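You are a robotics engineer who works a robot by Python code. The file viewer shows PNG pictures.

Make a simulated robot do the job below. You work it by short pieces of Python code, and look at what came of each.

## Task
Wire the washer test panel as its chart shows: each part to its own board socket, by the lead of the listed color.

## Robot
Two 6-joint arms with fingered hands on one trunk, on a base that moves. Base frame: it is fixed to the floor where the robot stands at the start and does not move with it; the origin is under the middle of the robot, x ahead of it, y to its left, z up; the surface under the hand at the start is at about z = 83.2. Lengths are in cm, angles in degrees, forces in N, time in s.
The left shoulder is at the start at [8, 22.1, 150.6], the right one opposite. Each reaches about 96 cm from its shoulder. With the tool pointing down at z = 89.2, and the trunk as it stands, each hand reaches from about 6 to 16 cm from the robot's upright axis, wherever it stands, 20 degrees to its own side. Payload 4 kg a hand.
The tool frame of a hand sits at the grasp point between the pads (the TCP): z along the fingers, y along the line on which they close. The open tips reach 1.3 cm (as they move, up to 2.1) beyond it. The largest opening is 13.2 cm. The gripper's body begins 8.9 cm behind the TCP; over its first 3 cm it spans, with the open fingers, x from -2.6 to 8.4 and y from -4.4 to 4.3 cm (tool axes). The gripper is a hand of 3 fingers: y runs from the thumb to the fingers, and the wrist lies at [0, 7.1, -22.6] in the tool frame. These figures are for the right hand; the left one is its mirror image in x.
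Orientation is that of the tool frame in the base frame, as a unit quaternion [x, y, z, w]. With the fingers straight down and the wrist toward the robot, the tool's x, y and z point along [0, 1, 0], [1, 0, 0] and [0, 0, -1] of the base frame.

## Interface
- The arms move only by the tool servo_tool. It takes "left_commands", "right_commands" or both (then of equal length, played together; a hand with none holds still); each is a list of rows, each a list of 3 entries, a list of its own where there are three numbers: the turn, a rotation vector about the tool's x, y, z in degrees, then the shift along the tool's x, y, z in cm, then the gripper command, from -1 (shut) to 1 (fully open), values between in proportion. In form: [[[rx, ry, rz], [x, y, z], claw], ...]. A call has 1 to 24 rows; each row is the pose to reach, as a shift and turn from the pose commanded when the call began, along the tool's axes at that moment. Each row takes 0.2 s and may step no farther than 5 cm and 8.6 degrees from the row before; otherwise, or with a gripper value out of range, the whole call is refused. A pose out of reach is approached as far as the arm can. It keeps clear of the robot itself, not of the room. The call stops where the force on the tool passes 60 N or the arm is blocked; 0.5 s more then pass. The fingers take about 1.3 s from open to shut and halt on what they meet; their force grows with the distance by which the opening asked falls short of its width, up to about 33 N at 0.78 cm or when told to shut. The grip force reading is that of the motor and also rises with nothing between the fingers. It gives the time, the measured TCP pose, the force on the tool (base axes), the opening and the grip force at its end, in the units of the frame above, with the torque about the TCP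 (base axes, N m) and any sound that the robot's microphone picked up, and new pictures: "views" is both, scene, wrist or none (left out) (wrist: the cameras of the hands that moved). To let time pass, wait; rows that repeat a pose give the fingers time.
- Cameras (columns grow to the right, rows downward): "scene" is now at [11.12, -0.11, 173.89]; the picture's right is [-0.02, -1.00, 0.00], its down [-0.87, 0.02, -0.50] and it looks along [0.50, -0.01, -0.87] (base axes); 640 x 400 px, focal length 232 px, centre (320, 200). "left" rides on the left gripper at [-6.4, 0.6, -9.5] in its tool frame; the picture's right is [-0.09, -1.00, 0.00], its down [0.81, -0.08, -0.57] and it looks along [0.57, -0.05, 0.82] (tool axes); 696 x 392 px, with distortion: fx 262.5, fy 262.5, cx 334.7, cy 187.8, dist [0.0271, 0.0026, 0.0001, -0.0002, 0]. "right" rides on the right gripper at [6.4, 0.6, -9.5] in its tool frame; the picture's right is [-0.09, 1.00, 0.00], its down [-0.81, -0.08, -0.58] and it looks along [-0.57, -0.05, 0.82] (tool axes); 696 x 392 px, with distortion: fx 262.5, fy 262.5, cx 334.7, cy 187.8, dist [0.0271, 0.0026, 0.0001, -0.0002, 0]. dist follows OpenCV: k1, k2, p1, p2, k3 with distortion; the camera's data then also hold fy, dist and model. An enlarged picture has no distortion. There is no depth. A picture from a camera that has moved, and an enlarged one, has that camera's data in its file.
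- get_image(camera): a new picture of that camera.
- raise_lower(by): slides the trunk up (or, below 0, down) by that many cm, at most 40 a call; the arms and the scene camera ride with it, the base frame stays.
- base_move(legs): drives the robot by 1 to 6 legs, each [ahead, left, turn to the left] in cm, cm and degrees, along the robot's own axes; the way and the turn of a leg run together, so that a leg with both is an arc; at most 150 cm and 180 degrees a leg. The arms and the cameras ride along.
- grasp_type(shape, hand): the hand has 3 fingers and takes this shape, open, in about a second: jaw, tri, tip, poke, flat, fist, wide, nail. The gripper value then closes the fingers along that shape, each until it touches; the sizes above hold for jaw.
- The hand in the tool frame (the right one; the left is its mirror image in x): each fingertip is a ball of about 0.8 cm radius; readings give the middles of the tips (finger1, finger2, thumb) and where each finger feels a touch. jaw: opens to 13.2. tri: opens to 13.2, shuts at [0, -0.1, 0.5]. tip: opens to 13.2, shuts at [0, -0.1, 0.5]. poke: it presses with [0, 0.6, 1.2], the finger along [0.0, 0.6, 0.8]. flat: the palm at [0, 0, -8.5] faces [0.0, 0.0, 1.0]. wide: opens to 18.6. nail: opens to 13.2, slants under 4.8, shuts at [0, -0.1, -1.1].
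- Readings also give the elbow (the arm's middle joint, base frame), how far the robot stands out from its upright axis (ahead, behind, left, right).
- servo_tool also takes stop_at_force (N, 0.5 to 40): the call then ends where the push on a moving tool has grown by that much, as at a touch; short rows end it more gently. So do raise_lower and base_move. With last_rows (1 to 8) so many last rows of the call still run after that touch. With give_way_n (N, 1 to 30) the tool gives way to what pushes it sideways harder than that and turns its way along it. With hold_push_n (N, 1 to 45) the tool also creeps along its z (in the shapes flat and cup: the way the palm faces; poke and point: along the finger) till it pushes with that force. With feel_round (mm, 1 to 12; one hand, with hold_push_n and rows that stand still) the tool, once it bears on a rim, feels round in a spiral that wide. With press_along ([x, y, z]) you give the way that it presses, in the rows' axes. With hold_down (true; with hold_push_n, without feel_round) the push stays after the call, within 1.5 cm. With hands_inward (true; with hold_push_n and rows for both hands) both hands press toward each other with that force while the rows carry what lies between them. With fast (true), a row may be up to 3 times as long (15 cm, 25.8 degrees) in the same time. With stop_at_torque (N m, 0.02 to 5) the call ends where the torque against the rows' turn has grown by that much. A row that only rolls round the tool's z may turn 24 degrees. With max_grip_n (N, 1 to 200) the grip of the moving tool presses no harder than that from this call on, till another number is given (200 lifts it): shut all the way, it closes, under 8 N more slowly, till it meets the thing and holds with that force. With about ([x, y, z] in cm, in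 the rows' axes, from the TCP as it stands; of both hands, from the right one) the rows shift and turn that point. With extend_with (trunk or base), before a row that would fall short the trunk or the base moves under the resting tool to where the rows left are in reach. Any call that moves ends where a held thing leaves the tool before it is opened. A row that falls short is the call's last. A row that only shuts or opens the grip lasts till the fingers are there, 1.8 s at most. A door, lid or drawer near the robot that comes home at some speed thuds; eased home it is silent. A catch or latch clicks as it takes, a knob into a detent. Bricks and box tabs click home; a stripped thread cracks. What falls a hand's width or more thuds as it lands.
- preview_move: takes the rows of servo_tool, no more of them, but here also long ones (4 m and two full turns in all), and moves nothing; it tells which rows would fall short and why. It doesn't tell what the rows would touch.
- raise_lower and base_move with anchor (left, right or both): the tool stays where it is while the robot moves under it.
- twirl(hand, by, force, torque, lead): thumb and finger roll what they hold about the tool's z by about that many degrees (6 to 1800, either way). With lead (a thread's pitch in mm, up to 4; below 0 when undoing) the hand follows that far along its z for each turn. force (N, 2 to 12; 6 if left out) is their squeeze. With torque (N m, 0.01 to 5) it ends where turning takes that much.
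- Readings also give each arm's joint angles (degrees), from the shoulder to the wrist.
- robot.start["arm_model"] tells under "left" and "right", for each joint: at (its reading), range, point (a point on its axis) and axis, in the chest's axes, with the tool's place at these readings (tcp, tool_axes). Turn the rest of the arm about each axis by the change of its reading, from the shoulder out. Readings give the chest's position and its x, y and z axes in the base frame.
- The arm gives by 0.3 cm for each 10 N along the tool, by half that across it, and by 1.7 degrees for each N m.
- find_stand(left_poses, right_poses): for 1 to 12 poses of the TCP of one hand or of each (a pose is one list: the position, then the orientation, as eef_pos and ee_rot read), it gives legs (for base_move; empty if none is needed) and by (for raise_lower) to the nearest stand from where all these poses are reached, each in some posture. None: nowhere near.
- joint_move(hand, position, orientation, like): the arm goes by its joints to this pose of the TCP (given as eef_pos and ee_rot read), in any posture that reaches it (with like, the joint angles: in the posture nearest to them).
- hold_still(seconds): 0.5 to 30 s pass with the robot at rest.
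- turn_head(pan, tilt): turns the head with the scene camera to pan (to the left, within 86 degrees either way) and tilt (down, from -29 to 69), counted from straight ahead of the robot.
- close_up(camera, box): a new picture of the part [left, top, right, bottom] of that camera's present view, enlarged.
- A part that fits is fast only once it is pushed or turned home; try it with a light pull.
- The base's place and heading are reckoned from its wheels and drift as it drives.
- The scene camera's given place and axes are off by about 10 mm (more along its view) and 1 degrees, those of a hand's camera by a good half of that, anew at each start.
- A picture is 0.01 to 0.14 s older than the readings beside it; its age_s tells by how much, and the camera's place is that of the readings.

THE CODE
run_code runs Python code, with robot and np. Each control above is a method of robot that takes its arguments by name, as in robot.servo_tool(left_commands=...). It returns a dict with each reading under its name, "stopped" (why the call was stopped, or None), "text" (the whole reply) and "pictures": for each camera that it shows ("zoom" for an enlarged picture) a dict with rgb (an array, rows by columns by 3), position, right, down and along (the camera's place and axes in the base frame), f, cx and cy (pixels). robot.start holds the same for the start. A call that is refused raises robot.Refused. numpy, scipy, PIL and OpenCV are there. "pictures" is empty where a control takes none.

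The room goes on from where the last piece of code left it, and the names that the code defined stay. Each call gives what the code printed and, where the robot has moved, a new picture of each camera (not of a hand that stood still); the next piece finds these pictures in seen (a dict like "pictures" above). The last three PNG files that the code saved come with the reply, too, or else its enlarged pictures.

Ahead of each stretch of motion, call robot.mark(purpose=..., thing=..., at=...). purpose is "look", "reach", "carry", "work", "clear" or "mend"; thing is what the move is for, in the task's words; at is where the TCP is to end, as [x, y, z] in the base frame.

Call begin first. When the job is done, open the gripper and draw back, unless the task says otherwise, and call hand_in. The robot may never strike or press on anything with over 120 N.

Request:
begin()

```text
The code runs in /workdir/runs/start0.
t: 0.0
left_eef_pos: [72.82, 22.08, 98.81]
left_ee_rot: [0.685, 0.685, 0.175, 0.175]
left_contact_force: [0.2, 0.7, -0.7]
left_ft_torque: [-0.02, 0.01, 0.01]
left_gripper_width: 13.2
left_gripper_force: 0.0
left_shape: jaw
left_fingertips: [[-1.22, 7.39, 0.5], [1.18, 7.4, 0.44], [0.01, -7.37, 0.35]]
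left_joint angles: [0.0, 36.5, 0.0, 59.0, 0.0, -106.7, 0.0]
left_elbow: [33.6, 22.01, 122.51]
right_eef_pos: [66.66, -14.53, 98.53]
right_ee_rot: [0.708, 0.707, -0.001, -0.001]
right_contact_force: [-0.1, 0.1, 0.0]
right_ft_torque: [-0.01, 0.01, 0.04]
right_gripper_width: 13.21
right_gripper_force: 0.0
right_shape: jaw
right_fingertips: [[1.16, 7.39, 0.51], [-1.22, 7.49, 0.52], [-0.05, -7.47, 0.38]]
right_joint angles: [-6.6, 57.0, 0.0, 19.0, 4.7, -115.6, 7.1]
right_elbow: [41.28, -17.83, 133.31]
trunk travel left (down, up): [-75.8, 8.2]
robot x, y, heading: [-0.22, -0.08, -0.1]
stands out: [80.7, 29.0, 29.3, 30.0]
chest position: [0.62, 0.0, 150.5]
chest axes: [[1.0, 0.0, -0.0039], [0.0, 1.0, -0.0002], [0.0039, 0.0002, 1.0]]
head pan, tilt: [-1.1, 59.8]
at 0 s; pictures: scene, right, left
```

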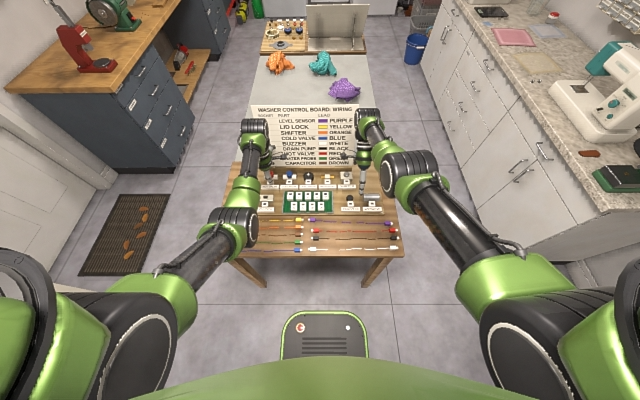

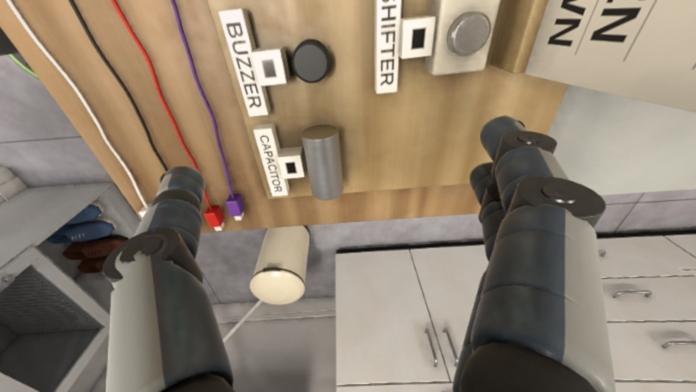

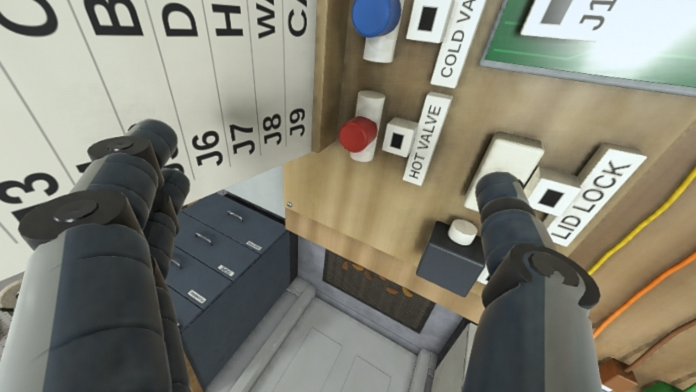

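```python
import numpy as np
from PIL import Image
print(robot.start.keys())
for k,v in robot.start['pictures'].items():
    print(k,{a:(b if a!='rgb' else b.shape) for a,b in v.items()})
def cu(box,name,cam='scene'):
    r=robot.close_up(camera=cam,box=box)
    p=r['pictures']['zoom']
    Image.fromarray(p['rgb']).save(name)
    print(name,{a:(b if a!='rgb' else b.shape) for a,b in p.items()})
    return p
z1=cu([240,95,370,176],'z1.png')
z2=cu([240,160,400,260],'z2.png')
print(robot.start['arm_model'])
```

```text
dict_keys(['stopped', 'text', 't', 'left_eef_pos', 'left_ee_rot', 'left_contact_force', 'left_ft_torque', 'left_gripper_width', 'left_gripper_force', 'left_shape', 'left_fingertips', 'left_joint angles', 'left_elbow', 'right_eef_pos', 'right_ee_rot', 'right_contact_force', 'right_ft_torque', 'right_gripper_width', 'right_gripper_force', 'right_shape', 'right_fingertips', 'right_joint angles', 'right_elbow', 'trunk travel left (down, up)', 'robot x, y, heading', 'stands out', 'chest position', 'chest axes', 'head pan, tilt', 'pictures', 'arm_model'])
scene {'position': array([ 1.1120e+01, -1.1000e-01,  1.7389e+02]), 'right': array([-1.950e-02, -9.998e-01,  3.000e-04]), 'down': array([-0.8663,  0.0168, -0.4993]), 'along': array([ 0.4992, -0.01  , -0.8664]), 'f': 232.4, 'cx': 320.0, 'cy': 200.0, 'age_s': 0.025, 'rgb': (400, 640, 3)}
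right {'position': array([ 67.29,  -8.16, 107.99]), 'right': array([ 0.9955, -0.0945, -0.0015]), 'down': array([-0.0764, -0.8143,  0.5755]), 'along': array([-0.0556, -0.5728, -0.8179]), 'f': 262.5, 'cx': 334.7, 'cy': 187.8, 'fy': 262.5, 'dist': array([ 0.0271,  0.0026,  0.0001, -0.0002,  0.    ]), 'model': 'radial', 'age_s': 0.033, 'rgb': (392, 696, 3)}
left {'position': array([ 68.84,  15.83, 107.29]), 'right': array([-0.8745, -0.0925, -0.4761]), 'down': array([-0.3416,  0.8145,  0.469 ]), 'along': array([ 0.3443,  0.5727, -0.7439]), 'f': 262.5, 'cx': 334.7, 'cy': 187.8, 'fy': 262.5, 'dist': array([ 0.0271,  0.0026,  0.0001, -0.0002,  0.    ]), 'model': 'radial', 'age_s': 0.049, 'rgb': (392, 696, 3)}
z1.png {'position': array([ 1.1120e+01, -1.1000e-01,  1.7389e+02]), 'right': array([-1.950e-02, -9.998e-01,  3.000e-04]), 'down': array([-0.8663,  0.0168, -0.4993]), 'along': array([ 0.4992, -0.01  , -0.8664]), 'f': 1144.1, 'cx': 393.8, 'cy': 517.5, 'age_s': 0.025, 'rgb': (400, 640, 3)}
z2.png {'position': array([ 1.1120e+01, -1.1000e-01,  1.7389e+02]), 'right': array([-1.950e-02, -9.998e-01,  3.000e-04]), 'down': array([-0.8663,  0.0168, -0.4993]), 'along': array([ 0.4992, -0.01  , -0.8664]), 'f': 929.6, 'cx': 320.0, 'cy': 160.0, 'age_s': 0.025, 'rgb': (400, 640, 3)}
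{'left': {'at': [0.0, 36.52, 0.0, 59.02, -0.01, -106.73, -0.01], 'range': [[-107.0, 107.0], [-66.0, 124.0], [0.0, 0.0], [2.0, 147.0], [-164.0, 164.0], [-115.0, 115.0], [-172.0, 172.0]], 'point': [[7.37, 22.05, 10.41], [7.41, 22.05, 0.05], [14.14, 22.05, -8.97], [32.89, 22.05, -27.73], [44.16, 22.05, -30.41], [67.3, 22.05, -28.07], [65.96, 22.06, -34.94]], 'axis': [[-0.0039, -0.0002, 1.0], [0.0, -1.0, -0.0002], [0.0, 0.0, 0.0], [0.0, -1.0, -0.0002], [-0.9949, 0.0001, -0.1004], [0.0, -1.0, -0.0003], [0.1902, -0.0003, 0.9818]], 'slides': [False, False, False, False, False, False, False], 'tcp': [72.06, 22.06, -51.23], 'tool_axes': [[0.0003, 1.0, 0.0003], [0.8743, -0.0004, 0.4854], [0.4854, 0.0001, -0.8743]]}, 'right': {'at': [-6.63, 57.0, 0.0, 19.0, 4.71, -115.63, 7.13], 'range': [[-107.0, 107.0], [-66.0, 124.0], [0.0, 0.0], [2.0, 147.0], [-164.0, 164.0], [-115.0, 115.0], [-172.0, 172.0]], 'point': [[7.37, -22.12, 10.4], [7.41, -22.12, 0.04], [16.81, -21.03, -6.05], [40.77, -18.25, -17.07], [50.43, -17.13, -23.36], [72.87, -14.52, -28.9], [68.4, -14.52, -34.28]], 'axis': [[0.0039, 0.0002, -1.0], [0.1154, -0.9933, 0.0002], [0.0, 0.0, 0.0], [0.1154, -0.9933, 0.0002], [0.9648, 0.112, -0.238], [0.0956, -0.9922, -0.0795], [-0.6382, 0.0002, -0.7698]], 'slides': [False, False, False, False, False, False, False], 'tcp': [65.93, -14.51, -51.5], 'tool_axes': [[0.0, 1.0, 0.0003], [1.0, 0.0, 0.0059], [0.0059, 0.0003, -1.0]]}}
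at 0 s; pictures: z1.png, z2.png
```

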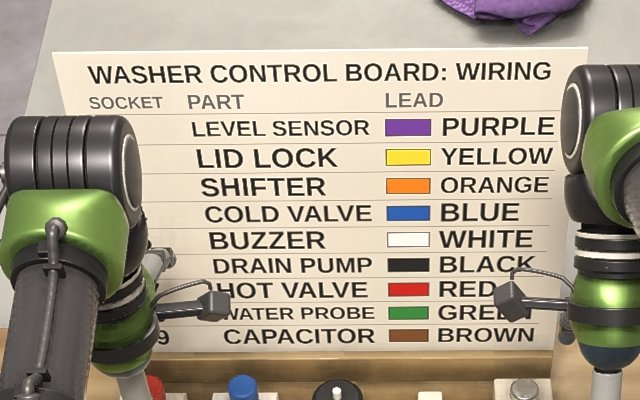

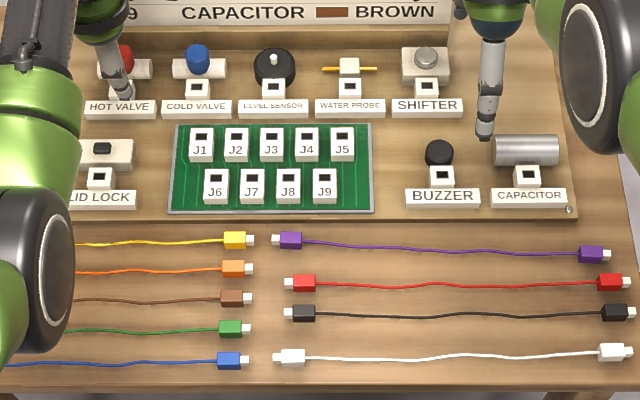

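```python
print(robot.start['text'])
z3=cu([275,180,345,224],'z3.png')
z4=cu([275,212,345,256],'z4.png')
z5=cu([0,0,348,196],'z5.png','left')
```

```text
t: 0.0
left_eef_pos: [72.82, 22.08, 98.81]
left_ee_rot: [0.685, 0.685, 0.175, 0.175]
left_contact_force: [0.2, 0.7, -0.7]
left_ft_torque: [-0.02, 0.01, 0.01]
left_gripper_width: 13.2
left_gripper_force: 0.0
left_shape: jaw
left_fingertips: [[-1.22, 7.39, 0.5], [1.18, 7.4, 0.44], [0.01, -7.37, 0.35]]
left_joint angles: [0.0, 36.5, 0.0, 59.0, 0.0, -106.7, 0.0]
left_elbow: [33.6, 22.01, 122.51]
right_eef_pos: [66.66, -14.53, 98.53]
right_ee_rot: [0.708, 0.707, -0.001, -0.001]
right_contact_force: [-0.1, 0.1, 0.0]
right_ft_torque: [-0.01, 0.01, 0.04]
right_gripper_width: 13.21
right_gripper_force: 0.0
right_shape: jaw
right_fingertips: [[1.16, 7.39, 0.51], [-1.22, 7.49, 0.52], [-0.05, -7.47, 0.38]]
right_joint angles: [-6.6, 57.0, 0.0, 19.0, 4.7, -115.6, 7.1]
right_elbow: [41.28, -17.83, 133.31]
trunk travel left (down, up): [-75.8, 8.2]
robot x, y, heading: [-0.22, -0.08, -0.1]
stands out: [80.7, 29.0, 29.3, 30.0]
chest position: [0.62, 0.0, 150.5]
chest axes: [[1.0, 0.0, -0.0039], [0.0, 1.0, -0.0002], [0.0039, 0.0002, 1.0]]
head pan, tilt: [-1.1, 59.8]
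z3.png {'position': array([ 1.1120e+01, -1.1000e-01,  1.7389e+02]), 'right': array([-1.950e-02, -9.998e-01,  3.000e-04]), 'down': array([-0.8663,  0.0168, -0.4993]), 'along': array([ 0.4992, -0.01  , -0.8664]), 'f': 2112.7, 'cx': 410.9, 'cy': 181.8, 'age_s': 0.025, 'rgb': (400, 640, 3)}
z4.png {'position': array([ 1.1120e+01, -1.1000e-01,  1.7389e+02]), 'right': array([-1.950e-02, -9.998e-01,  3.000e-04]), 'down': array([-0.8663,  0.0168, -0.4993]), 'along': array([ 0.4992, -0.01  , -0.8664]), 'f': 2112.7, 'cx': 410.9, 'cy': -109.1, 'age_s': 0.025, 'rgb': (400, 640, 3)}
z5.png {'position': array([ 68.84,  15.83, 107.29]), 'right': array([-0.8745, -0.0925, -0.4761]), 'down': array([-0.3416,  0.8145,  0.469 ]), 'along': array([ 0.3443,  0.5727, -0.7439]), 'f': 528.5, 'cx': 656.4, 'cy': 372.8, 'age_s': 0.049, 'rgb': (390, 696, 3)}
at 0 s; pictures: z3.png, z4.png, z5.png
```

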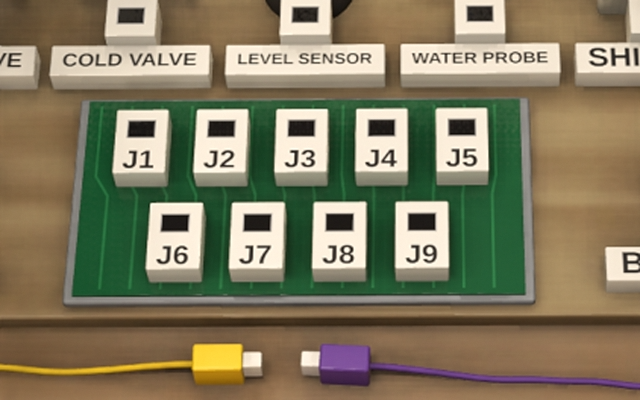

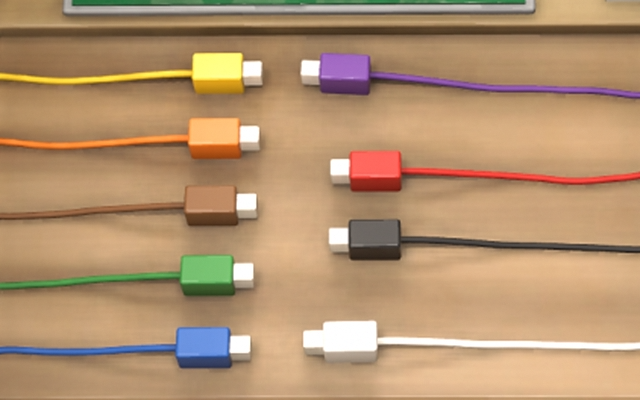

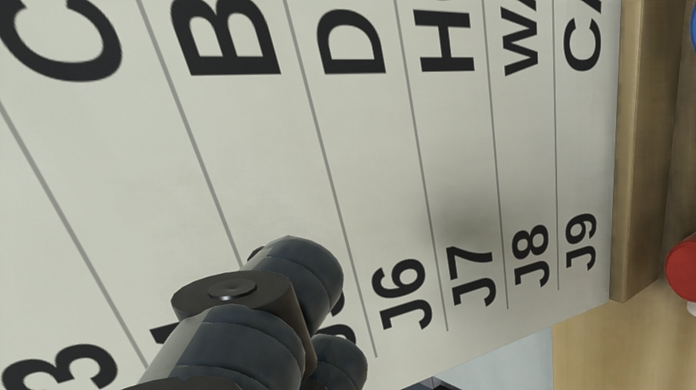

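```python
z6=cu([150,150,290,240],'z6.png','right')
z7=cu([210,20,370,200],'z7.png','right')
z8=cu([215,160,295,260],'z8.png')
```

```text
z6.png {'position': array([ 67.29,  -8.16, 107.99]), 'right': array([ 0.9955, -0.0945, -0.0015]), 'down': array([-0.0764, -0.8143,  0.5755]), 'along': array([-0.0556, -0.5728, -0.8179]), 'f': 1138.3, 'cx': 839.5, 'cy': 163.6, 'age_s': 0.033, 'rgb': (390, 696, 3)}
z7.png {'position': array([ 67.29,  -8.16, 107.99]), 'right': array([ 0.9955, -0.0945, -0.0015]), 'down': array([-0.0764, -0.8143,  0.5755]), 'along': array([-0.0556, -0.5728, -0.8179]), 'f': 574.2, 'cx': 444.9, 'cy': 362.7, 'age_s': 0.033, 'rgb': (390, 696, 3)}
z8.png {'position': array([ 1.1120e+01, -1.1000e-01,  1.7389e+02]), 'right': array([-1.950e-02, -9.998e-01,  3.000e-04]), 'down': array([-0.8663,  0.0168, -0.4993]), 'along': array([ 0.4992, -0.01  , -0.8664]), 'f': 929.6, 'cx': 580.0, 'cy': 160.0, 'age_s': 0.025, 'rgb': (400, 640, 3)}
at 0 s; pictures: z6.png, z7.png, z8.png
```

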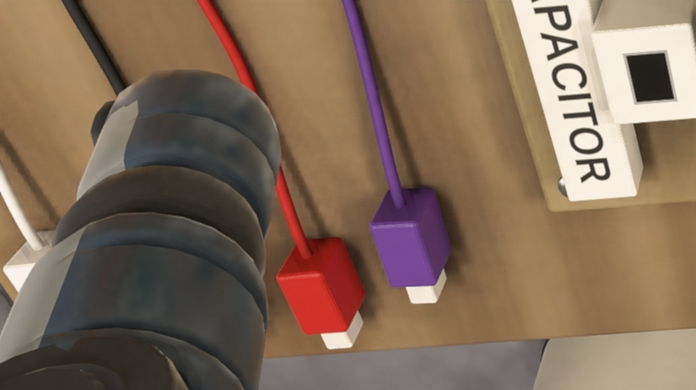

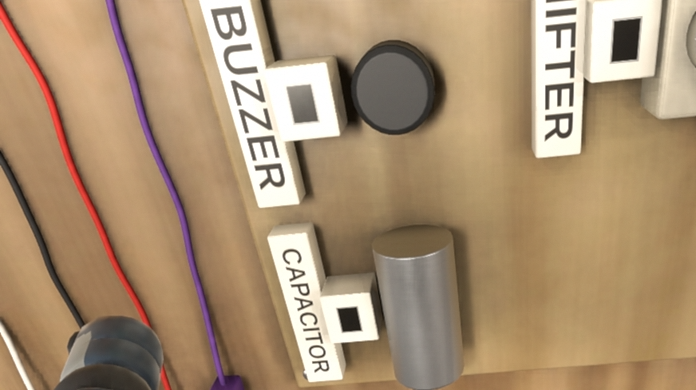

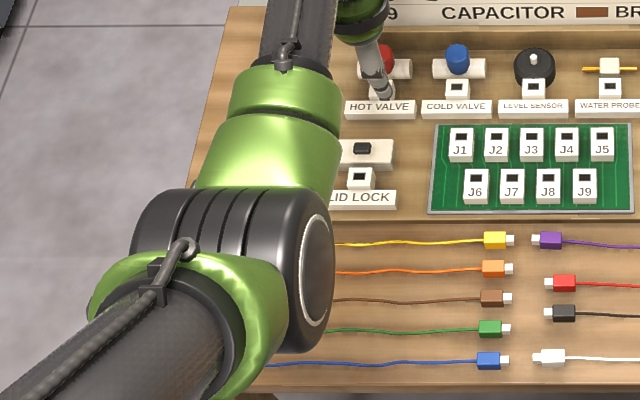

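```python
import time, cv2
from scipy.spatial.transform import Rotation as Rot
np.set_printoptions(precision=2,suppress=True,linewidth=160)
def ray(p,u,v):
    if 'dist' in p and p['dist'] is not None:
        K=np.array([[p['f'],0,p['cx']],[0,p.get('fy',p['f']),p['cy']],[0,0,1]])
        x,y=cv2.undistortPoints(np.array([[[u,v]]],float),K,np.array(p['dist']))[0,0]
    else:
        x=(u-p['cx'])/p['f']; y=(v-p['cy'])/p['f']
    d=np.array(p['along'])+x*np.array(p['right'])+y*np.array(p['down'])
    return np.array(p['position'],float),d/np.linalg.norm(d)
def onz(p,u,v,z):
    o,d=ray(p,u,v); return o+d*(z-o[2])/d[2]
def tri(*obs):
    A=np.zeros((3,3));b=np.zeros(3);rs=[]
    for p,u,v in obs:
        o,d=ray(p,u,v);M=np.eye(3)-np.outer(d,d);A+=M;b+=M@o;rs.append((M,o))
    X=np.linalg.solve(A,b)
    return X,[round(float(np.linalg.norm(M@(X-o))),2) for M,o in rs]
print('buzzer',tri((z2,442,175),(z7,302,103)))
print('cap',tri((z2,528,174),(z7,349,319)))
print('shifter',tri((z2,427,85),(z7,626,40)))
L0=robot.start['pictures']['left'];R0=robot.start['pictures']['right'];S0=robot.start['pictures']['scene']
print('cold',tri((z2,197,86),(L0,427,19)))
print('lid',tri((z2,99,176),(L0,551,198)))
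print('purple',tri((z2,591,252),(z6,404,255)))
print('red',tri((z2,609,279),(z6,311,303)))
za=cu([195,185,255,230],'za.png','right')
zb=cu([240,40,300,95],'zb.png','right')
zc=cu([520,170,590,230],'zc.png','left')
```

```text
buzzer (array([ 61.07, -13.53,  83.19]), [1.19, 1.19])
cap (array([ 61.07, -23.74,  82.46]), [0.83, 0.83])
shifter (array([ 74.07, -12.8 ,  82.12]), [1.35, 1.35])
cold (array([74.86, 14.92, 80.97]), [1.49, 1.49])
lid (array([61.26, 24.55, 85.35]), [1.59, 1.59])
purple (array([ 52.01, -29.81,  81.24]), [0.66, 0.66])
red (array([ 48.7 , -31.12,  81.6 ]), [0.63, 0.63])
za.png {'position': array([ 67.29,  -8.16, 107.99]), 'right': array([ 1.  , -0.09, -0.  ]), 'down': array([-0.08, -0.81,  0.58]), 'along': array([-0.06, -0.57, -0.82]), 'f': 2276.5, 'cx': 1293.2, 'cy': 24.4, 'age_s': 0.033, 'rgb': (390, 696, 3)}
zb.png {'position': array([ 67.29,  -8.16, 107.99]), 'right': array([ 1.  , -0.09, -0.  ]), 'down': array([-0.08, -0.81,  0.58]), 'along': array([-0.06, -0.57, -0.82]), 'f': 1882.6, 'cx': 808.1, 'cy': 1050.3, 'age_s': 0.033, 'rgb': (390, 696, 3)}
zc.png {'position': array([ 68.84,  15.83, 107.29]), 'right': array([-0.87, -0.09, -0.48]), 'down': array([-0.34,  0.81,  0.47]), 'along': array([ 0.34,  0.57, -0.74]), 'f': 1729.1, 'cx': -1073.5, 'cy': 115.5, 'age_s': 0.049, 'rgb': (390, 696, 3)}
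at 0 s; pictures: za.png, zb.png, zc.png
```

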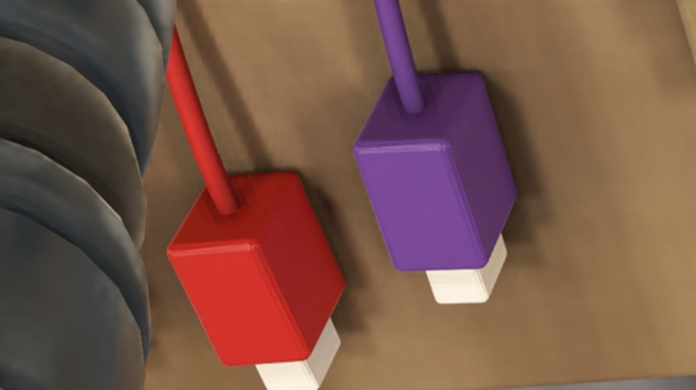

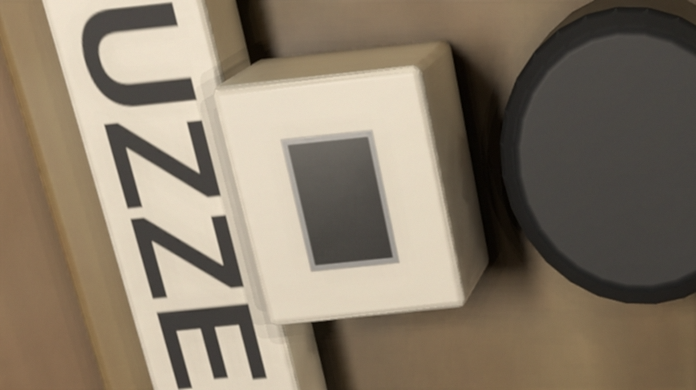

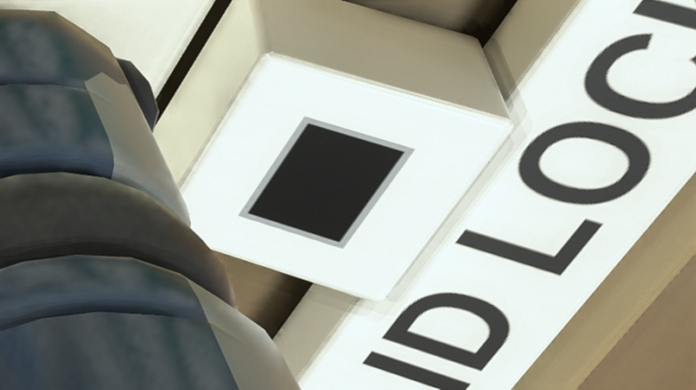

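```python
import pickle,os
def proj(p,X):
    d=np.asarray(X,float)-np.array(p['position'])
    x=d@np.array(p['right'])/(d@np.array(p['along']));y=d@np.array(p['down'])/(d@np.array(p['along']))
    if p.get('dist') is not None:
        k1,k2,p1,p2,k3=p['dist'];r2=x*x+y*y;s=1+k1*r2+k2*r2*r2+k3*r2**3
        x,y=x*s+2*p1*x*y+p2*(r2+2*x*x),y*s+p1*(r2+2*y*y)+2*p2*x*y
    return np.stack([p['cx']+p['f']*x,p['cy']+p.get('fy',p['f'])*y],-1)
def cq(box,cam='scene'):
    return robot.close_up(camera=cam,box=[int(b) for b in box])['pictures']['zoom']
st=robot.start
def tips(st,h):
    R=Rot.from_quat(st[h+'_ee_rot']).as_matrix()
    return np.array(st[h+'_eef_pos'])+np.array(st[h+'_fingertips'])@R.T
sA=cq([245,140,325,190]);sB=cq([320,150,400,200]);sC=cq([320,190,410,246])
for p,h,n in((sA,'left','a.png'),(sB,'right','b.png')):
    im=cv2.resize(p['rgb'],None,fx=2,fy=2,interpolation=cv2.INTER_CUBIC)
    for t in tips(st,h):
        uv=proj(p,t);print(h,t,uv)
        cv2.circle(im,tuple(int(round(2*a+.5)) for a in uv),int(2*0.8*p['f']/90),(255,0,0),1)
    Image.fromarray(im).save(n)
print(sA['f'],sA['cx'],sA['cy'],sB['f'],sB['cx'],sB['cy'])
```

```text
left [ 79.54  20.86 101.92] [169.08  36.23]
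left [ 79.52  23.26 101.97] [122.35  36.41]
left [66.52 22.09 94.97] [147.88 320.59]
right [ 74.05 -13.38  98.  ] [229.64  78.09]
right [ 74.15 -15.76  97.99] [274.84  76.09]
right [ 59.19 -14.57  98.17] [279.6  315.51]
1859.2 600.0 480.0 1859.2 0.0 400.0
at 0 s; pictures: a.png, b.png
```

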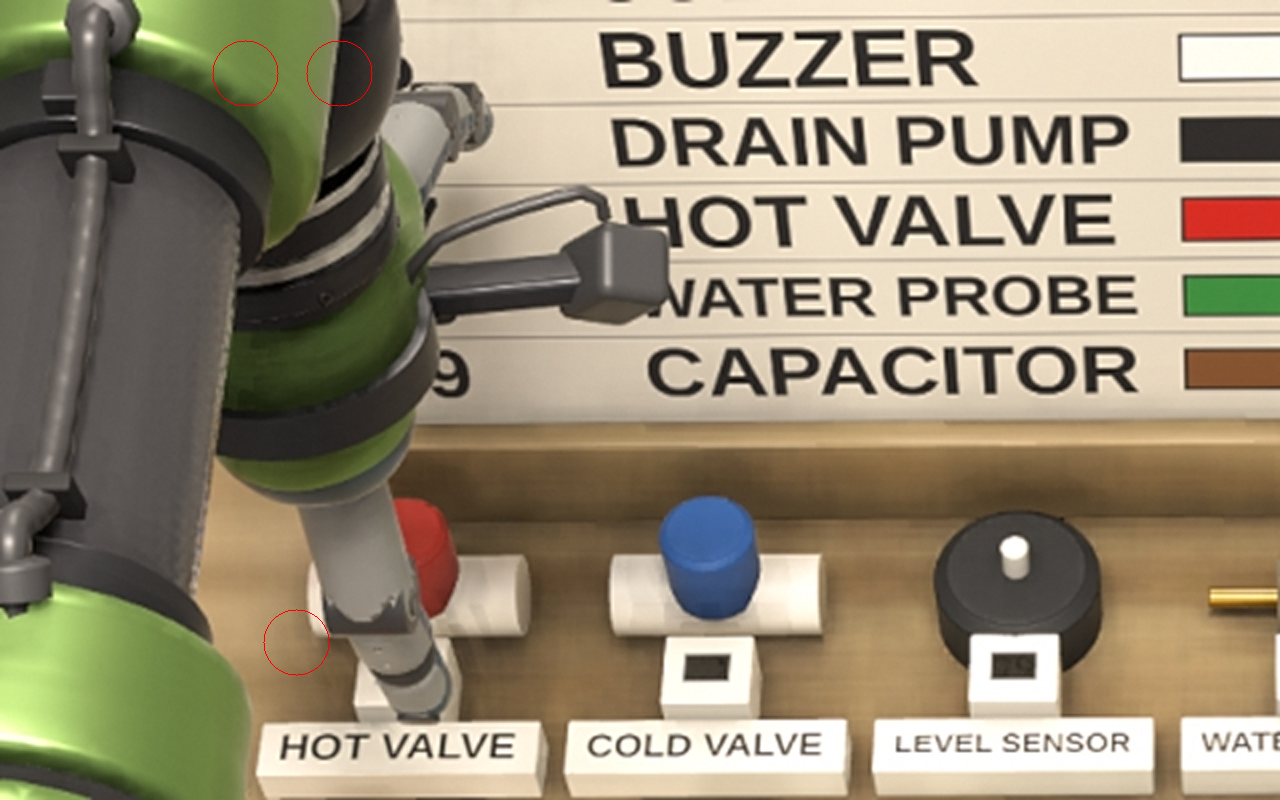

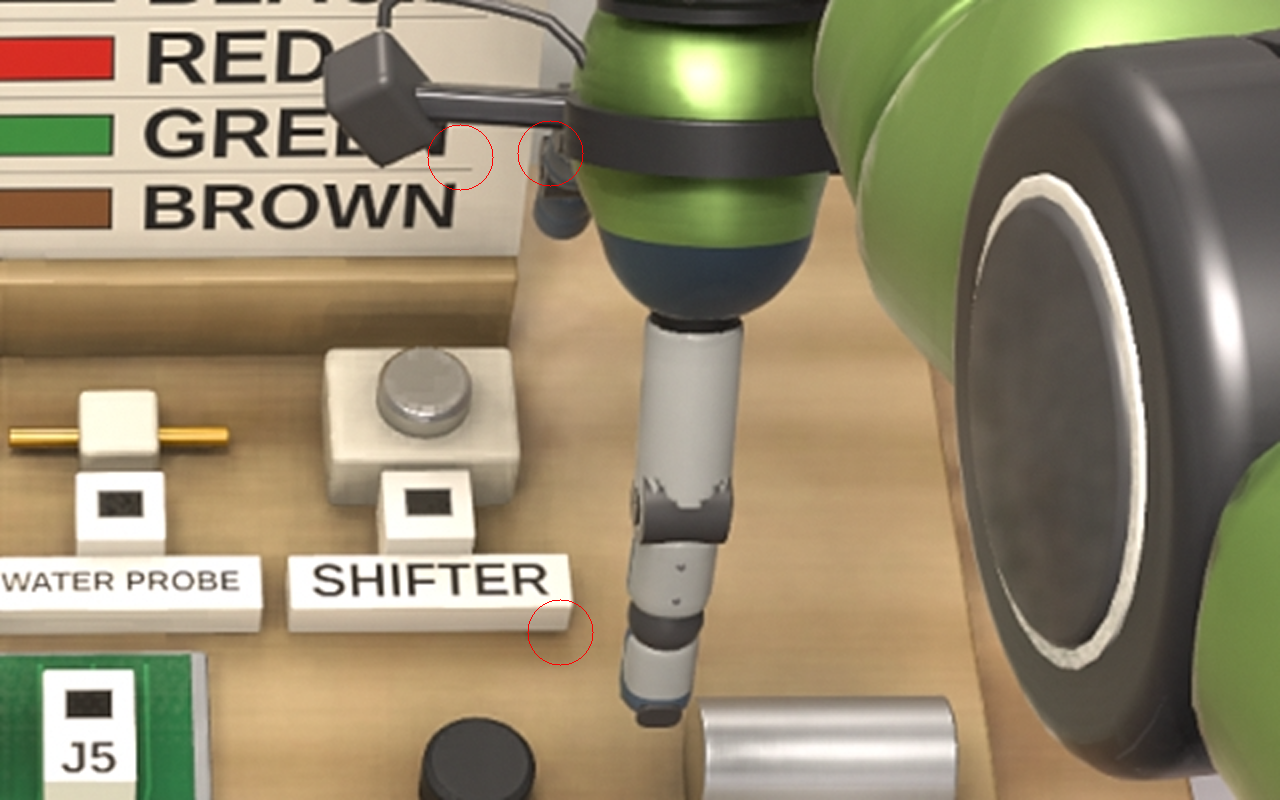

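```python
from scipy.optimize import least_squares
CAL={'scene':np.zeros(6),'left':np.zeros(6),'right':np.zeros(6)}
def corr(p,c):
    # c: rotvec(deg) and shift(cm) in camera axes
    M=np.stack([p['right'],p['down'],p['along']],1).astype(float)
    U,_,Vt=np.linalg.svd(M);M=U@Vt
    M2=M@Rot.from_rotvec(np.radians(c[:3])).as_matrix()
    q=dict(p);q['position']=np.array(p['position'])+M@c[3:];q['right'],q['down'],q['along']=M2.T
    return q
obs=[('scene',z2,'buz',442,175),('right',z7,'buz',302,103),('scene',z2,'cap',528,174),('right',z7,'cap',349,319),
('scene',sB,'shi',214,251),('right',z7,'shi',626,40),('scene',sA,'cold',353,333.5),('left',L0,'cold',427,19),
('scene',z2,'lid',99,176),('left',zc,'lid',326,182),('scene',z2,'pur',591,251),('right',za,'pur',424,207),('scene',z2,'red',609,279),('right',za,'red',240,303)]
fixed=[('scene',sB,tips(st,'right')[2],328.5,342.5),('scene',sB,tips(st,'right')[0],281,105.5),('scene',sA,tips(st,'left')[2],209,345)]
names=sorted({o[2] for o in obs})
def res(x):
    cal={'scene':x[:6],'left':x[6:12],'right':x[12:18]};P=dict(zip(names,x[18:].reshape(-1,3)));r=[]
    for c,p,n,u,v in obs:
        r+=list((proj(corr(p,cal[c]),P[n])-[u,v])/p['f']/(0.001 if c=='scene' else 0.002))
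    for c,p,X,u,v in fixed:
        r+=list((proj(corr(p,cal[c]),X)-[u,v])/p['f']/0.002)
    r+=list(x[:6]/1.0)+list(x[6:18]/0.5)
    zs=[P[n][2] for n in('buz','cap','shi','cold','lid')];r+=list((np.array(zs)-np.mean(zs))/0.02)
    r.append((P['pur'][2]-P['red'][2])/0.02)
    r+=[(P['buz'][0]-P['cap'][0])/1]
    return np.array(r)
x0=np.r_[np.zeros(18),np.array([onz(*[o for o in obs if o[2]==n][0][1:2],*[o for o in obs if o[2]==n][0][3:],85) for n in names]).ravel()]
s=least_squares(res,x0);print(s.cost,s.x[:18].reshape(3,6));print(dict(zip(names,s.x[18:].reshape(-1,3))));print(s.fun)
CAL={'scene':s.x[:6],'left':s.x[6:12],'right':s.x[12:18]}
```

```text
3.9722616559774657 [[ 0.41 -1.33 -0.49 -0.4  -0.52 -0.94]
 [ 0.14 -0.18  0.1  -0.17 -0.21  0.19]
 [ 0.12  0.04  0.17  0.11  0.14 -0.51]]
{'buz': array([ 61.68, -11.83,  85.26]), 'cap': array([ 61.64, -21.27,  85.26]), 'cold': array([73.83, 16.2 , 85.26]), 'lid': array([61.8 , 26.21, 85.26]), 'pur': array([ 53.14, -27.4 ,  83.46]), 'red': array([ 49.89, -28.87,  83.46]), 'shi': array([ 73.61, -10.9 ,  85.26])}
[-0.04 -0.4  -0.15  0.05 -0.42  0.25  0.11  0.24  0.25  0.48  0.14 -0.07 -0.21 -0.28  0.07 -0.04  0.19  0.39 -0.11  0.01 -0.14 -0.07 -0.05  0.13  0.42 -0.14
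 -0.07 -0.35  0.33  0.05  0.08  0.09 -0.61 -0.65  0.41 -1.33 -0.49 -0.4  -0.52 -0.94  0.29 -0.37  0.21 -0.33 -0.42  0.38  0.25  0.07  0.33  0.23  0.27 -1.01
 -0.06 -0.    0.03 -0.02  0.05 -0.03  0.04]
at 0 s; pictures: none, as the robot has not moved
```

```python
def C(p,cam): return corr(p,CAL[cam])
zs=85.26
a=C(zb,'right')
for n,pts in dict(outer=[(216,90),(417,66),(464,305),(270,324)],rim=[(281,138),(373,129),(399,263),(311,272)],hole=[(288,144),(369,136),(392,258),(315,265)]).items():
    P=np.array([onz(a,*q,zs) for q in pts]);print(n,P[:,:2].ravel(),np.linalg.norm(P-np.roll(P,1,0),axis=1))
a=C(za,'right')
P=np.array([onz(a,*q,83.46) for q in [(355,146),(447,140),(487,268),(396,270)]]);print('purple top',P[:,:2].ravel(),np.linalg.norm(P-np.roll(P,1,0),axis=1))
def onvert(p,u,v,xy):
    o,d=ray(p,u,v);t=((np.array(xy)-o[:2])@d[:2])/(d[:2]@d[:2]);return o+t*d
print('bottom corner',onvert(a,485,73,P[1,:2]),onvert(a,518,195,P[2,:2]))
for zz in(83.0,83.1,83.2):
    print(zz,[onz(a,*q,zz) for q in [(436,303),(487,301)]])
print('blade lower',onvert(a,507,252,onz(a,487,301,83.1)[:2]))
a=C(z2,'scene')
for n,q in dict(J1=(202,136),J2=(237,136),J3=(272,136),J4=(307,136),J5=(343,136),J6=(216,178),J7=(252,178),J8=(288,178),J9=(325,178),COLD=(197,86),LEVEL=(274,86),WATER=(350,86),SHIFTER=(427,85),LID=(99,176),BUZ=(442,175),CAP=(528,174)).items():
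    print(n,onz(a,*q,zs))
for n,q in dict(yel=(235,238),ora=(233,267),bro=(232,296),gre=(230,326),blu=(228,358),purL=(290,238),redL=(304,281),blaL=(304,311),whiL=(292,355),purR=(591,252),redR=(609,279),blaR=(615,310),whiR=(611,349)).items():
    print(n,onz(a,*q,83.46))
print('table front',onz(a,320,388,81.55),onz(a,620,385,81.55),'panel front',onz(a,320,218,83.2),onz(a,576,216,83.2))
b=C(sB,'scene')
print('foot bottom',onz(b,255,176,83.2),onz(b,5,178,83.2))
ft=onz(b,255,176,83.2)
print('foot top',onvert(b,258,138,ft[:2]))
l=C(z5,'left')
print('foot L', onz(C(L0,'left'),338,141,83.2))
S=C(S0,'scene')
print('table corners',[onz(S,*q,81.55) for q in [(404,255),(235,256),(380,168)]])
```

```text
outer [ 60.58 -10.6   62.85 -10.58  62.86 -13.11  60.53 -13.1 ] [2.5  2.27 2.53 2.33]
rim [ 61.18 -11.14  62.23 -11.15  62.21 -12.58  61.16 -12.57] [1.43 1.05 1.42 1.04]
hole [ 61.24 -11.21  62.17 -11.22  62.14 -12.51  61.23 -12.5 ] [1.29 0.93 1.3  0.91]
purple top [ 52.53 -26.23  53.84 -26.25  53.69 -28.59  52.37 -28.5 ] [2.28 1.31 2.35 1.33]
bottom corner [ 53.89 -26.28  81.84] [ 53.68 -28.59  81.8 ]
83.0 [array([ 52.48, -29.57,  83.  ]), array([ 53.25, -29.61,  83.  ])]
83.1 [array([ 52.54, -29.49,  83.1 ]), array([ 53.3 , -29.52,  83.1 ])]
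83.2 [array([ 52.59, -29.4 ,  83.2 ]), array([ 53.36, -29.44,  83.2 ])]
blade lower [ 53.29 -29.52  82.  ]
J1 [66.97 15.09 85.26]
J2 [66.93 11.1  85.26]
J3 [66.89  7.11 85.26]
J4 [66.85  3.13 85.26]
J5 [66.81 -0.96 85.26]
J6 [61.48 13.18 85.26]
J7 [61.44  9.19 85.26]
J8 [61.4   5.2  85.26]
J9 [61.37  1.1  85.26]
COLD [73.9  16.12 85.26]
LEVEL [73.8   7.05 85.26]
WATER [73.7  -1.87 85.26]
SHIFTER [ 73.74 -10.89  85.26]
LID [61.85 26.24 85.26]
BUZ [ 61.63 -11.83  85.26]
CAP [ 61.67 -21.32  85.26]
yel [54.98 10.95 83.46]
ora [51.55 11.   83.46]
bro [48.23 10.95 83.46]
gre [44.92 11.   83.46]
blu [41.51 11.04 83.46]
purL [54.93  4.95 83.46]
redL [49.88  3.39 83.46]
blaL [46.51  3.36 83.46]
whiL [41.79  4.54 83.46]
purR [ 53.01 -27.4   83.46]
redR [ 49.88 -28.83  83.46]
blaR [ 46.41 -28.9   83.46]
whiR [ 42.23 -27.83  83.46]
table front [38.94  1.72 81.55] [ 39.09 -28.73  81.55] panel front [57.47  1.69 83.2 ] [ 57.48 -26.47  83.2 ]
foot bottom [ 80.68 -13.98  83.2 ] [80.71  1.37 83.2 ]
foot top [ 80.72 -13.78  86.87]
foot L [80.54 27.98 83.2 ]
table corners [array([ 39.59, -32.46,  81.55]), array([39.53, 36.63, 81.55]), array([ 84.27, -28.56,  81.55])]
at 0 s; pictures: none, as the robot has not moved
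```

```python
AM=robot.start['arm_model']
def fk(h,q,full=False):
    m=AM[h];R=np.eye(3);t=np.zeros(3);pts=[];axs=[]
    for i in range(7):
        p=np.array(m['point'][i]);a=np.array(m['axis'][i])
        pts.append(R@p+t);axs.append(R@a)
        if i==2: continue
        Ri=Rot.from_rotvec(a/np.linalg.norm(a)*np.radians(q[i]-m['at'][i])).as_matrix()
        t=R@(p-Ri@p)+t;R=R@Ri
    P=R@np.array(m['tcp'])+t;M=R@np.array(m['tool_axes']).T
    return (P,M,pts,axs) if full else (P,M)
IDX=[0,1,3,4,5,6]
def ik(h,P,M,q0=None,lim=True):
    m=AM[h];rg=np.array(m['range'])[IDX]
    q0=np.array(m['at'] if q0 is None else q0,float)
    def f(x):
        q=np.zeros(7);q[IDX]=x;p,R=fk(h,q)
        return np.r_[p-P,20*Rot.from_matrix(R@M.T).as_rotvec()]
    x0=np.clip(q0[IDX],rg[:,0]+1,rg[:,1]-1)
    s=least_squares(f,x0,bounds=(rg[:,0],rg[:,1]),x_scale=20,xtol=1e-5,ftol=1e-6)
    q=np.zeros(7);q[IDX]=s.x
    return q,np.linalg.norm(s.fun),np.min(np.minimum(s.x-rg[:,0],rg[:,1]-s.x))
R0m=np.array([[0,1,0],[1,0,0],[0,0,-1.]]).T
def ori(h,th):
    # th>0: fingers point outward (pick); th<0: fingers point inward (insert)
    s=1 if h=='left' else -1
    return Rot.from_euler('x',s*th,degrees=True).as_matrix()@R0m
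print(ori('right',30),ori('left',30))
a=C(z1,'scene');b=C(sB,'scene')
for xb in(81.2,81.8):
  o,d=ray(b,260,128.5);br=o+d*(xb-o[0])/d[0];print('chart BR',br)
  o,d=ray(a,588,47);print('chart TR',o+d*(br[1]-o[1])/d[1])
o1,d1=ray(a,53,51);o2,d2=ray(a,588,47)
for z in(108,110,112,114,116):
    print(z,onz(a,53,51,z),onz(a,588,47,z))
l=C(L0,'left')
print('left cam chart corner', onz(l,312,152,87),onz(l,312,152,86),onz(l,312,152,84))
r=C(R0,'right');print('right cam chart corner',onz(r,526,73,87))
print(tri((r,526,73),(b,260,128.5)))
for nm,pp,q in(('right',r,(696,112)),('left',l,(183,205))):
    o,d=ray(pp,*q);print(nm,o,d)
```

```text
[[ 0.    1.    0.  ]
 [ 0.87  0.   -0.5 ]
 [-0.5   0.   -0.87]] [[ 0.    1.    0.  ]
 [ 0.87  0.    0.5 ]
 [ 0.5   0.   -0.87]]
chart BR [ 81.2  -13.91  87.16]
chart TR [ 87.45 -13.91 116.62]
chart BR [ 81.8  -14.03  86.41]
chart TR [ 88.1  -14.03 116.12]
108 [ 99.18  31.88 108.  ] [ 98.73 -16.   108.  ]
110 [ 96.55  30.94 110.  ] [ 96.12 -15.52 110.  ]
112 [ 93.92  30.   112.  ] [ 93.5  -15.03 112.  ]
114 [ 91.29  29.05 114.  ] [ 90.88 -14.54 114.  ]
116 [ 88.66  28.11 116.  ] [ 88.27 -14.06 116.  ]
left cam chart corner [81.47 28.07 87.  ] [82.08 28.68 86.  ] [83.3 29.9 84. ]
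right cam chart corner [ 81.36 -13.85  87.  ]
(array([ 81.66, -13.99,  86.57]), [0.02, 0.02])
right [ 67.42  -7.99 108.48] [ 0.76 -0.28 -0.59]
left [ 69.12  15.79 107.13] [ 0.72  0.58 -0.38]
at 0 s; pictures: none, as the robot has not moved
```

```python
SOCK=dict(J1=(66.97,15.09),J2=(66.93,11.1),J3=(66.89,7.11),J4=(66.85,3.13),J5=(66.81,-.96),J6=(61.48,13.18),J7=(61.44,9.19),J8=(61.4,5.2),J9=(61.37,1.1),
 HOT=(73.9,25.1),COLD=(73.9,16.12),LEVEL=(73.8,7.05),WATER=(73.7,-1.87),SHIFTER=(73.74,-10.89),LID=(61.85,26.24),DRAIN=(61.9,35.7),BUZ=(61.63,-11.83),CAP=(61.67,-21.32))
JOB=dict(purple=('J1','LEVEL',54,5,-27.4),yellow=('LID','J2',55,43.3,11),orange=('J3','SHIFTER',51.5,43.3,11),blue=('COLD','J4',41.5,43.3,11),white=('J5','BUZ',42,4.5,-27.8),
 black=('DRAIN','J6',46.5,3.4,-28.9),red=('HOT','J7',49.9,3.4,-28.9),green=('J8','WATER',44.9,43.3,11),brown=('J9','CAP',48.2,43.3,11))
def poses(th):
    out=[]
    for n,(sl,sr,x,yl,yr) in JOB.items():
        out+=[('left',n,(x,yl,82.5),th),('right',n,(x,yr,82.5),th),('left',sl,(*SOCK[sl],87),th-90),('right',sr,(*SOCK[sr],87),th-90),('left',sl+'^',(*SOCK[sl],94),th-90),('right',sr+'^',(*SOCK[sr],94),th-90)]
    return out
def evalstand(bx,by,dz,th,verbose=False):
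    ch=np.array([0.62+bx,by,150.5+dz]);w=[]
    for h,n,P,t in poses(th):
        q,e,m=ik(h,np.array(P)-ch,ori(h,t),q0=[0,20,0,80,0,-70,0])
        w.append((m if e<0.05 else -e,h,n))
        if verbose: print(h,n,q.round(0),round(e,2),round(m,1))
    return sorted(w)[:3]
t0=time.time()
for bx,dz in((10,-20),(15,-15),(15,-25),(20,-10),(20,-18)):
    print(bx,dz,[(round(a,1),b,c) for a,b,c in evalstand(bx,7,dz,40)])
print(time.time()-t0)
```

```text
10 -20 [(np.float64(-18.5), 'left', 'DRAIN^'), (np.float64(-18.4), 'right', 'CAP^'), (np.float64(-16.3), 'left', 'DRAIN')]
15 -15 [(np.float64(-17.9), 'left', 'DRAIN^'), (np.float64(-17.8), 'right', 'CAP^'), (np.float64(-15.2), 'left', 'DRAIN')]
15 -25 [(np.float64(-20.6), 'left', 'DRAIN^'), (np.float64(-20.5), 'right', 'CAP^'), (np.float64(-19.1), 'left', 'purple')]
20 -10 [(np.float64(-16.8), 'left', 'DRAIN^'), (np.float64(-16.7), 'right', 'CAP^'), (np.float64(-13.7), 'left', 'LID^')]
20 -18 [(np.float64(-19.6), 'left', 'DRAIN^'), (np.float64(-19.5), 'right', 'CAP^'), (np.float64(-17.1), 'left', 'DRAIN')]
14.041894912719727
at 0 s; pictures: none, as the robot has not moved
```

```python
robot.mark(purpose='reach',thing='lead plugs',at=[66.66,-14.53,98.53])
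r=robot.grasp_type(shape='tip',hand='right');print(r['text'])
```

```text
t: 0.9
left_eef_pos: [72.86, 22.11, 98.8]
left_ee_rot: [0.685, 0.686, 0.174, 0.173]
left_contact_force: [0.0, 0.2, 0.2]
left_ft_torque: [0.01, 0.04, 0.03]
left_gripper_width: 13.2
left_gripper_force: 0.0
left_shape: jaw
left_fingertips: [[-1.22, 7.39, 0.5], [1.18, 7.4, 0.44], [0.01, -7.37, 0.35]]
left_joint angles: [0.0, 36.7, 0.0, 58.8, 0.0, -106.7, 0.0]
left_elbow: [33.6, 22.01, 122.51]
right_eef_pos: [66.68, -14.56, 98.51]
right_ee_rot: [0.708, 0.707, -0.001, -0.002]
right_contact_force: [-0.2, -0.2, 0.5]
right_ft_torque: [0.01, 0.01, -0.01]
right_gripper_width: 13.21
right_gripper_force: 0.0
right_shape: tip
right_fingertips: [[1.16, 7.39, 0.51], [-1.22, 7.49, 0.52], [-0.05, -7.47, 0.38]]
right_joint angles: [-6.6, 57.9, 0.0, 17.0, 4.6, -114.7, 7.0]
right_elbow: [41.81, -18.2, 134.05]
trunk travel left (down, up): [-75.8, 8.2]
robot x, y, heading: [-0.22, -0.08, -0.1]
stands out: [80.8, 29.0, 29.3, 30.0]
chest position: [0.62, 0.0, 150.5]
chest axes: [[1.0, 0.0, -0.0039], [0.0, 1.0, -0.0002], [0.0039, 0.0002, 1.0]]
head pan, tilt: [-1.1, 59.8]
at 1 s; pictures: scene
```

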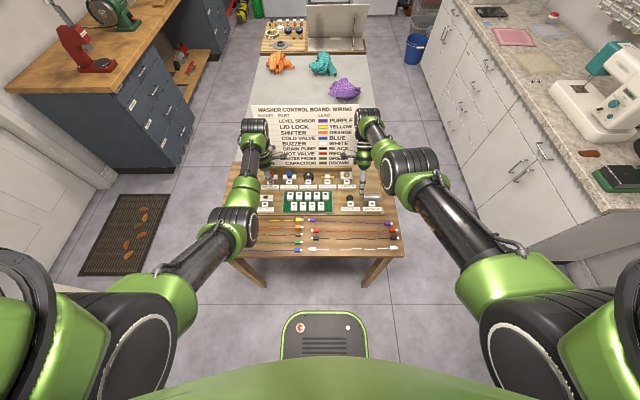

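```python
def rotm(a,deg):
    a=np.asarray(a,float);a=a/np.linalg.norm(a);t=np.radians(deg);K=np.array([[0,-a[2],a[1]],[a[2],0,-a[0]],[-a[1],a[0],0]])
    return np.eye(3)+np.sin(t)*K+(1-np.cos(t))*K@K
KM={}
for h in('left','right'):
    P,M,pts,axs=fk(h,np.zeros(7),True)
    W=pts[5].copy()
    KM[h]=dict(S=pts[1],E=pts[3],W=W,axs=axs,M=M,wt=M.T@(W-P),rg=np.array(AM[h]['range']))
    print(h,pts[1],pts[3],W,np.array(axs).round(3),M.T@(W-P),M.T@axs[6])
def wrap(a): return (a+180)%360-180
def aik(h,P,M):
    """P,M in chest frame -> list of (margin,q,reachslack)"""
    k=KM[h];W=P+M@k['wt'];d=W-k['S'];az=np.degrees(np.arctan2(d[1],d[0]));hh=np.hypot(d[0],d[1]);v=d[2]
    u=k['E']-k['S'];f=k['W']-k['E'];L1=np.hypot(u[0],u[2]);L2=np.hypot(f[0],f[2]);D=np.hypot(hh,v)
    if D>=L1+L2: return [(-(D-L1-L2)*3,None,L1+L2-D)]
    a1=np.degrees(np.arctan2(u[2],u[0]));a2=np.degrees(np.arctan2(f[2],f[0]))
    g=np.degrees(np.arccos(np.clip((D*D-L1*L1-L2*L2)/(2*L1*L2),-1,1)))
    b=np.degrees(np.arctan2(v,hh))-np.degrees(np.arctan2(L2*np.sin(np.radians(g)),L1+L2*np.cos(np.radians(g))))
    q2=b-a1;q4=g-(a2-a1);q1=az*np.sign(k['axs'][0][2])
    R3=rotm([0,0,1],az)@rotm([0,-1,0],q2+q4)
    Rw=R3.T@M@k['M'].T
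    a5,a6,a7=k['axs'][4],k['axs'][5],k['axs'][6]
    t=Rw@a7
    # angle of a7 from a5 about a6 at zero
    ang0=np.degrees(np.arctan2(np.cross(a5,a7)@a6,a5@a7));an=np.degrees(np.arccos(np.clip(t@a5,-1,1)))
    out=[]
    for s in(1,-1):
        q6=wrap(s*an-ang0);w=rotm(a6,q6)@a7
        wp=w-a5*(w@a5);tp=t-a5*(t@a5);q5=np.degrees(np.arctan2(np.cross(wp,tp)@a5,wp@tp))
        R7=(rotm(a5,q5)@rotm(a6,q6)).T@Rw;x=a6-a7*(a6@a7);y=R7@x
        q7=np.degrees(np.arctan2(np.cross(x,y)@a7,x@y))
        q=np.array([q1,q2,0,q4,q5,q6,q7]);m=np.minimum(q-k['rg'][:,0],k['rg'][:,1]-q)[IDX].min()
        out.append((min(m,3*(L1+L2-D)),q,L1+L2-D))
    return sorted(out,key=lambda o:-o[0])
for h in('left','right'):
    P,M=fk(h,[10,30,0,60,40,-80,30]);print(aik(h,P,M))
```

```text
left [ 7.41 22.05  0.05] [ 11.36  22.05 -37.44] [  7.69  22.06 -71.66] [[-0. -0.  1.]
 [ 0. -1. -0.]
 [ 0.  0.  0.]
 [-0. -1. -0.]
 [-0. -0.  1.]
 [ 0. -1. -0.]
 [-0. -0.  1.]] [ -0.     7.08 -22.56] [ 0.    0.64 -0.77]
right [  7.41 -22.12   0.04] [ 11.35 -22.11 -37.44] [  7.69 -22.1  -71.66] [[ 0.  0. -1.]
 [-0. -1. -0.]
 [ 0.  0.  0.]
 [-0. -1. -0.]
 [ 0.  0. -1.]
 [-0. -1. -0.]
 [ 0.  0. -1.]] [ -0.     7.07 -22.56] [-0.   -0.64  0.77]
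[(np.float64(18.558618954150248), array([   9.99,   30.01,    0.  ,   59.98, -139.97,   79.98, -150.  ]), np.float64(6.186206318050083)), (np.float64(18.558618954150248), array([  9.99,  30.01,   0.  ,  59.98,  40.03, -79.99,  30.  ]), np.float64(6.186206318050083))]
[(np.float64(18.58432703600812), array([   9.97,   29.99,    0.  ,   60.01, -139.95,   79.97, -149.97]), np.float64(6.194775678669373)), (np.float64(18.58432703600812), array([  9.97,  29.99,   0.  ,  60.01,  40.04, -79.98,  30.04]), np.float64(6.194775678669373))]
at 1 s; pictures: none, as the robot has not moved
```

```python
import matplotlib
matplotlib.use('Agg')
import matplotlib.pyplot as plt
def orient(t,flip=False,yaw=0,pitch=0):
    M=rotm([0,0,1],yaw)@rotm([0,1,0],pitch)@rotm([1,0,0],t)@R0m
    return M@rotm([0,0,1],180) if flip else M
xs=np.arange(10,80,2.5);ys=np.arange(-50,51,2.5)
cases=[(False,-35,82.5),(False,55,87),(True,-55,82.5),(True,35,87)]
fig,ax=plt.subplots(3,4,figsize=(18,12))
for j,(fl,t,z) in enumerate(cases):
    for i,dz in enumerate((8,-10,-28)):
        Z=np.zeros((len(xs),len(ys)))
        for a,x in enumerate(xs):
            for b,y in enumerate(ys):
                o=aik('right',np.array([x+7.4,y-22.1,z-150.5-dz]),orient(t,fl))
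                Z[a,b]=o[0][0]
        im=ax[i,j].pcolormesh(ys,xs,Z,vmin=-20,vmax=20,cmap='RdYlGn');ax[i,j].contour(ys,xs,Z,[0],colors='k');ax[i,j].invert_xaxis();ax[i,j].set_title(f'right flip={fl} t={t} dz={dz}');ax[i,j].grid()
plt.tight_layout();plt.savefig('m.png',dpi=70)
```

```text
Traceback (most recent call last):
  File "code12", line 2, in <module>
    import matplotlib
ModuleNotFoundError: No module named 'matplotlib'
at 1 s; pictures: none, as the robot has not moved
```

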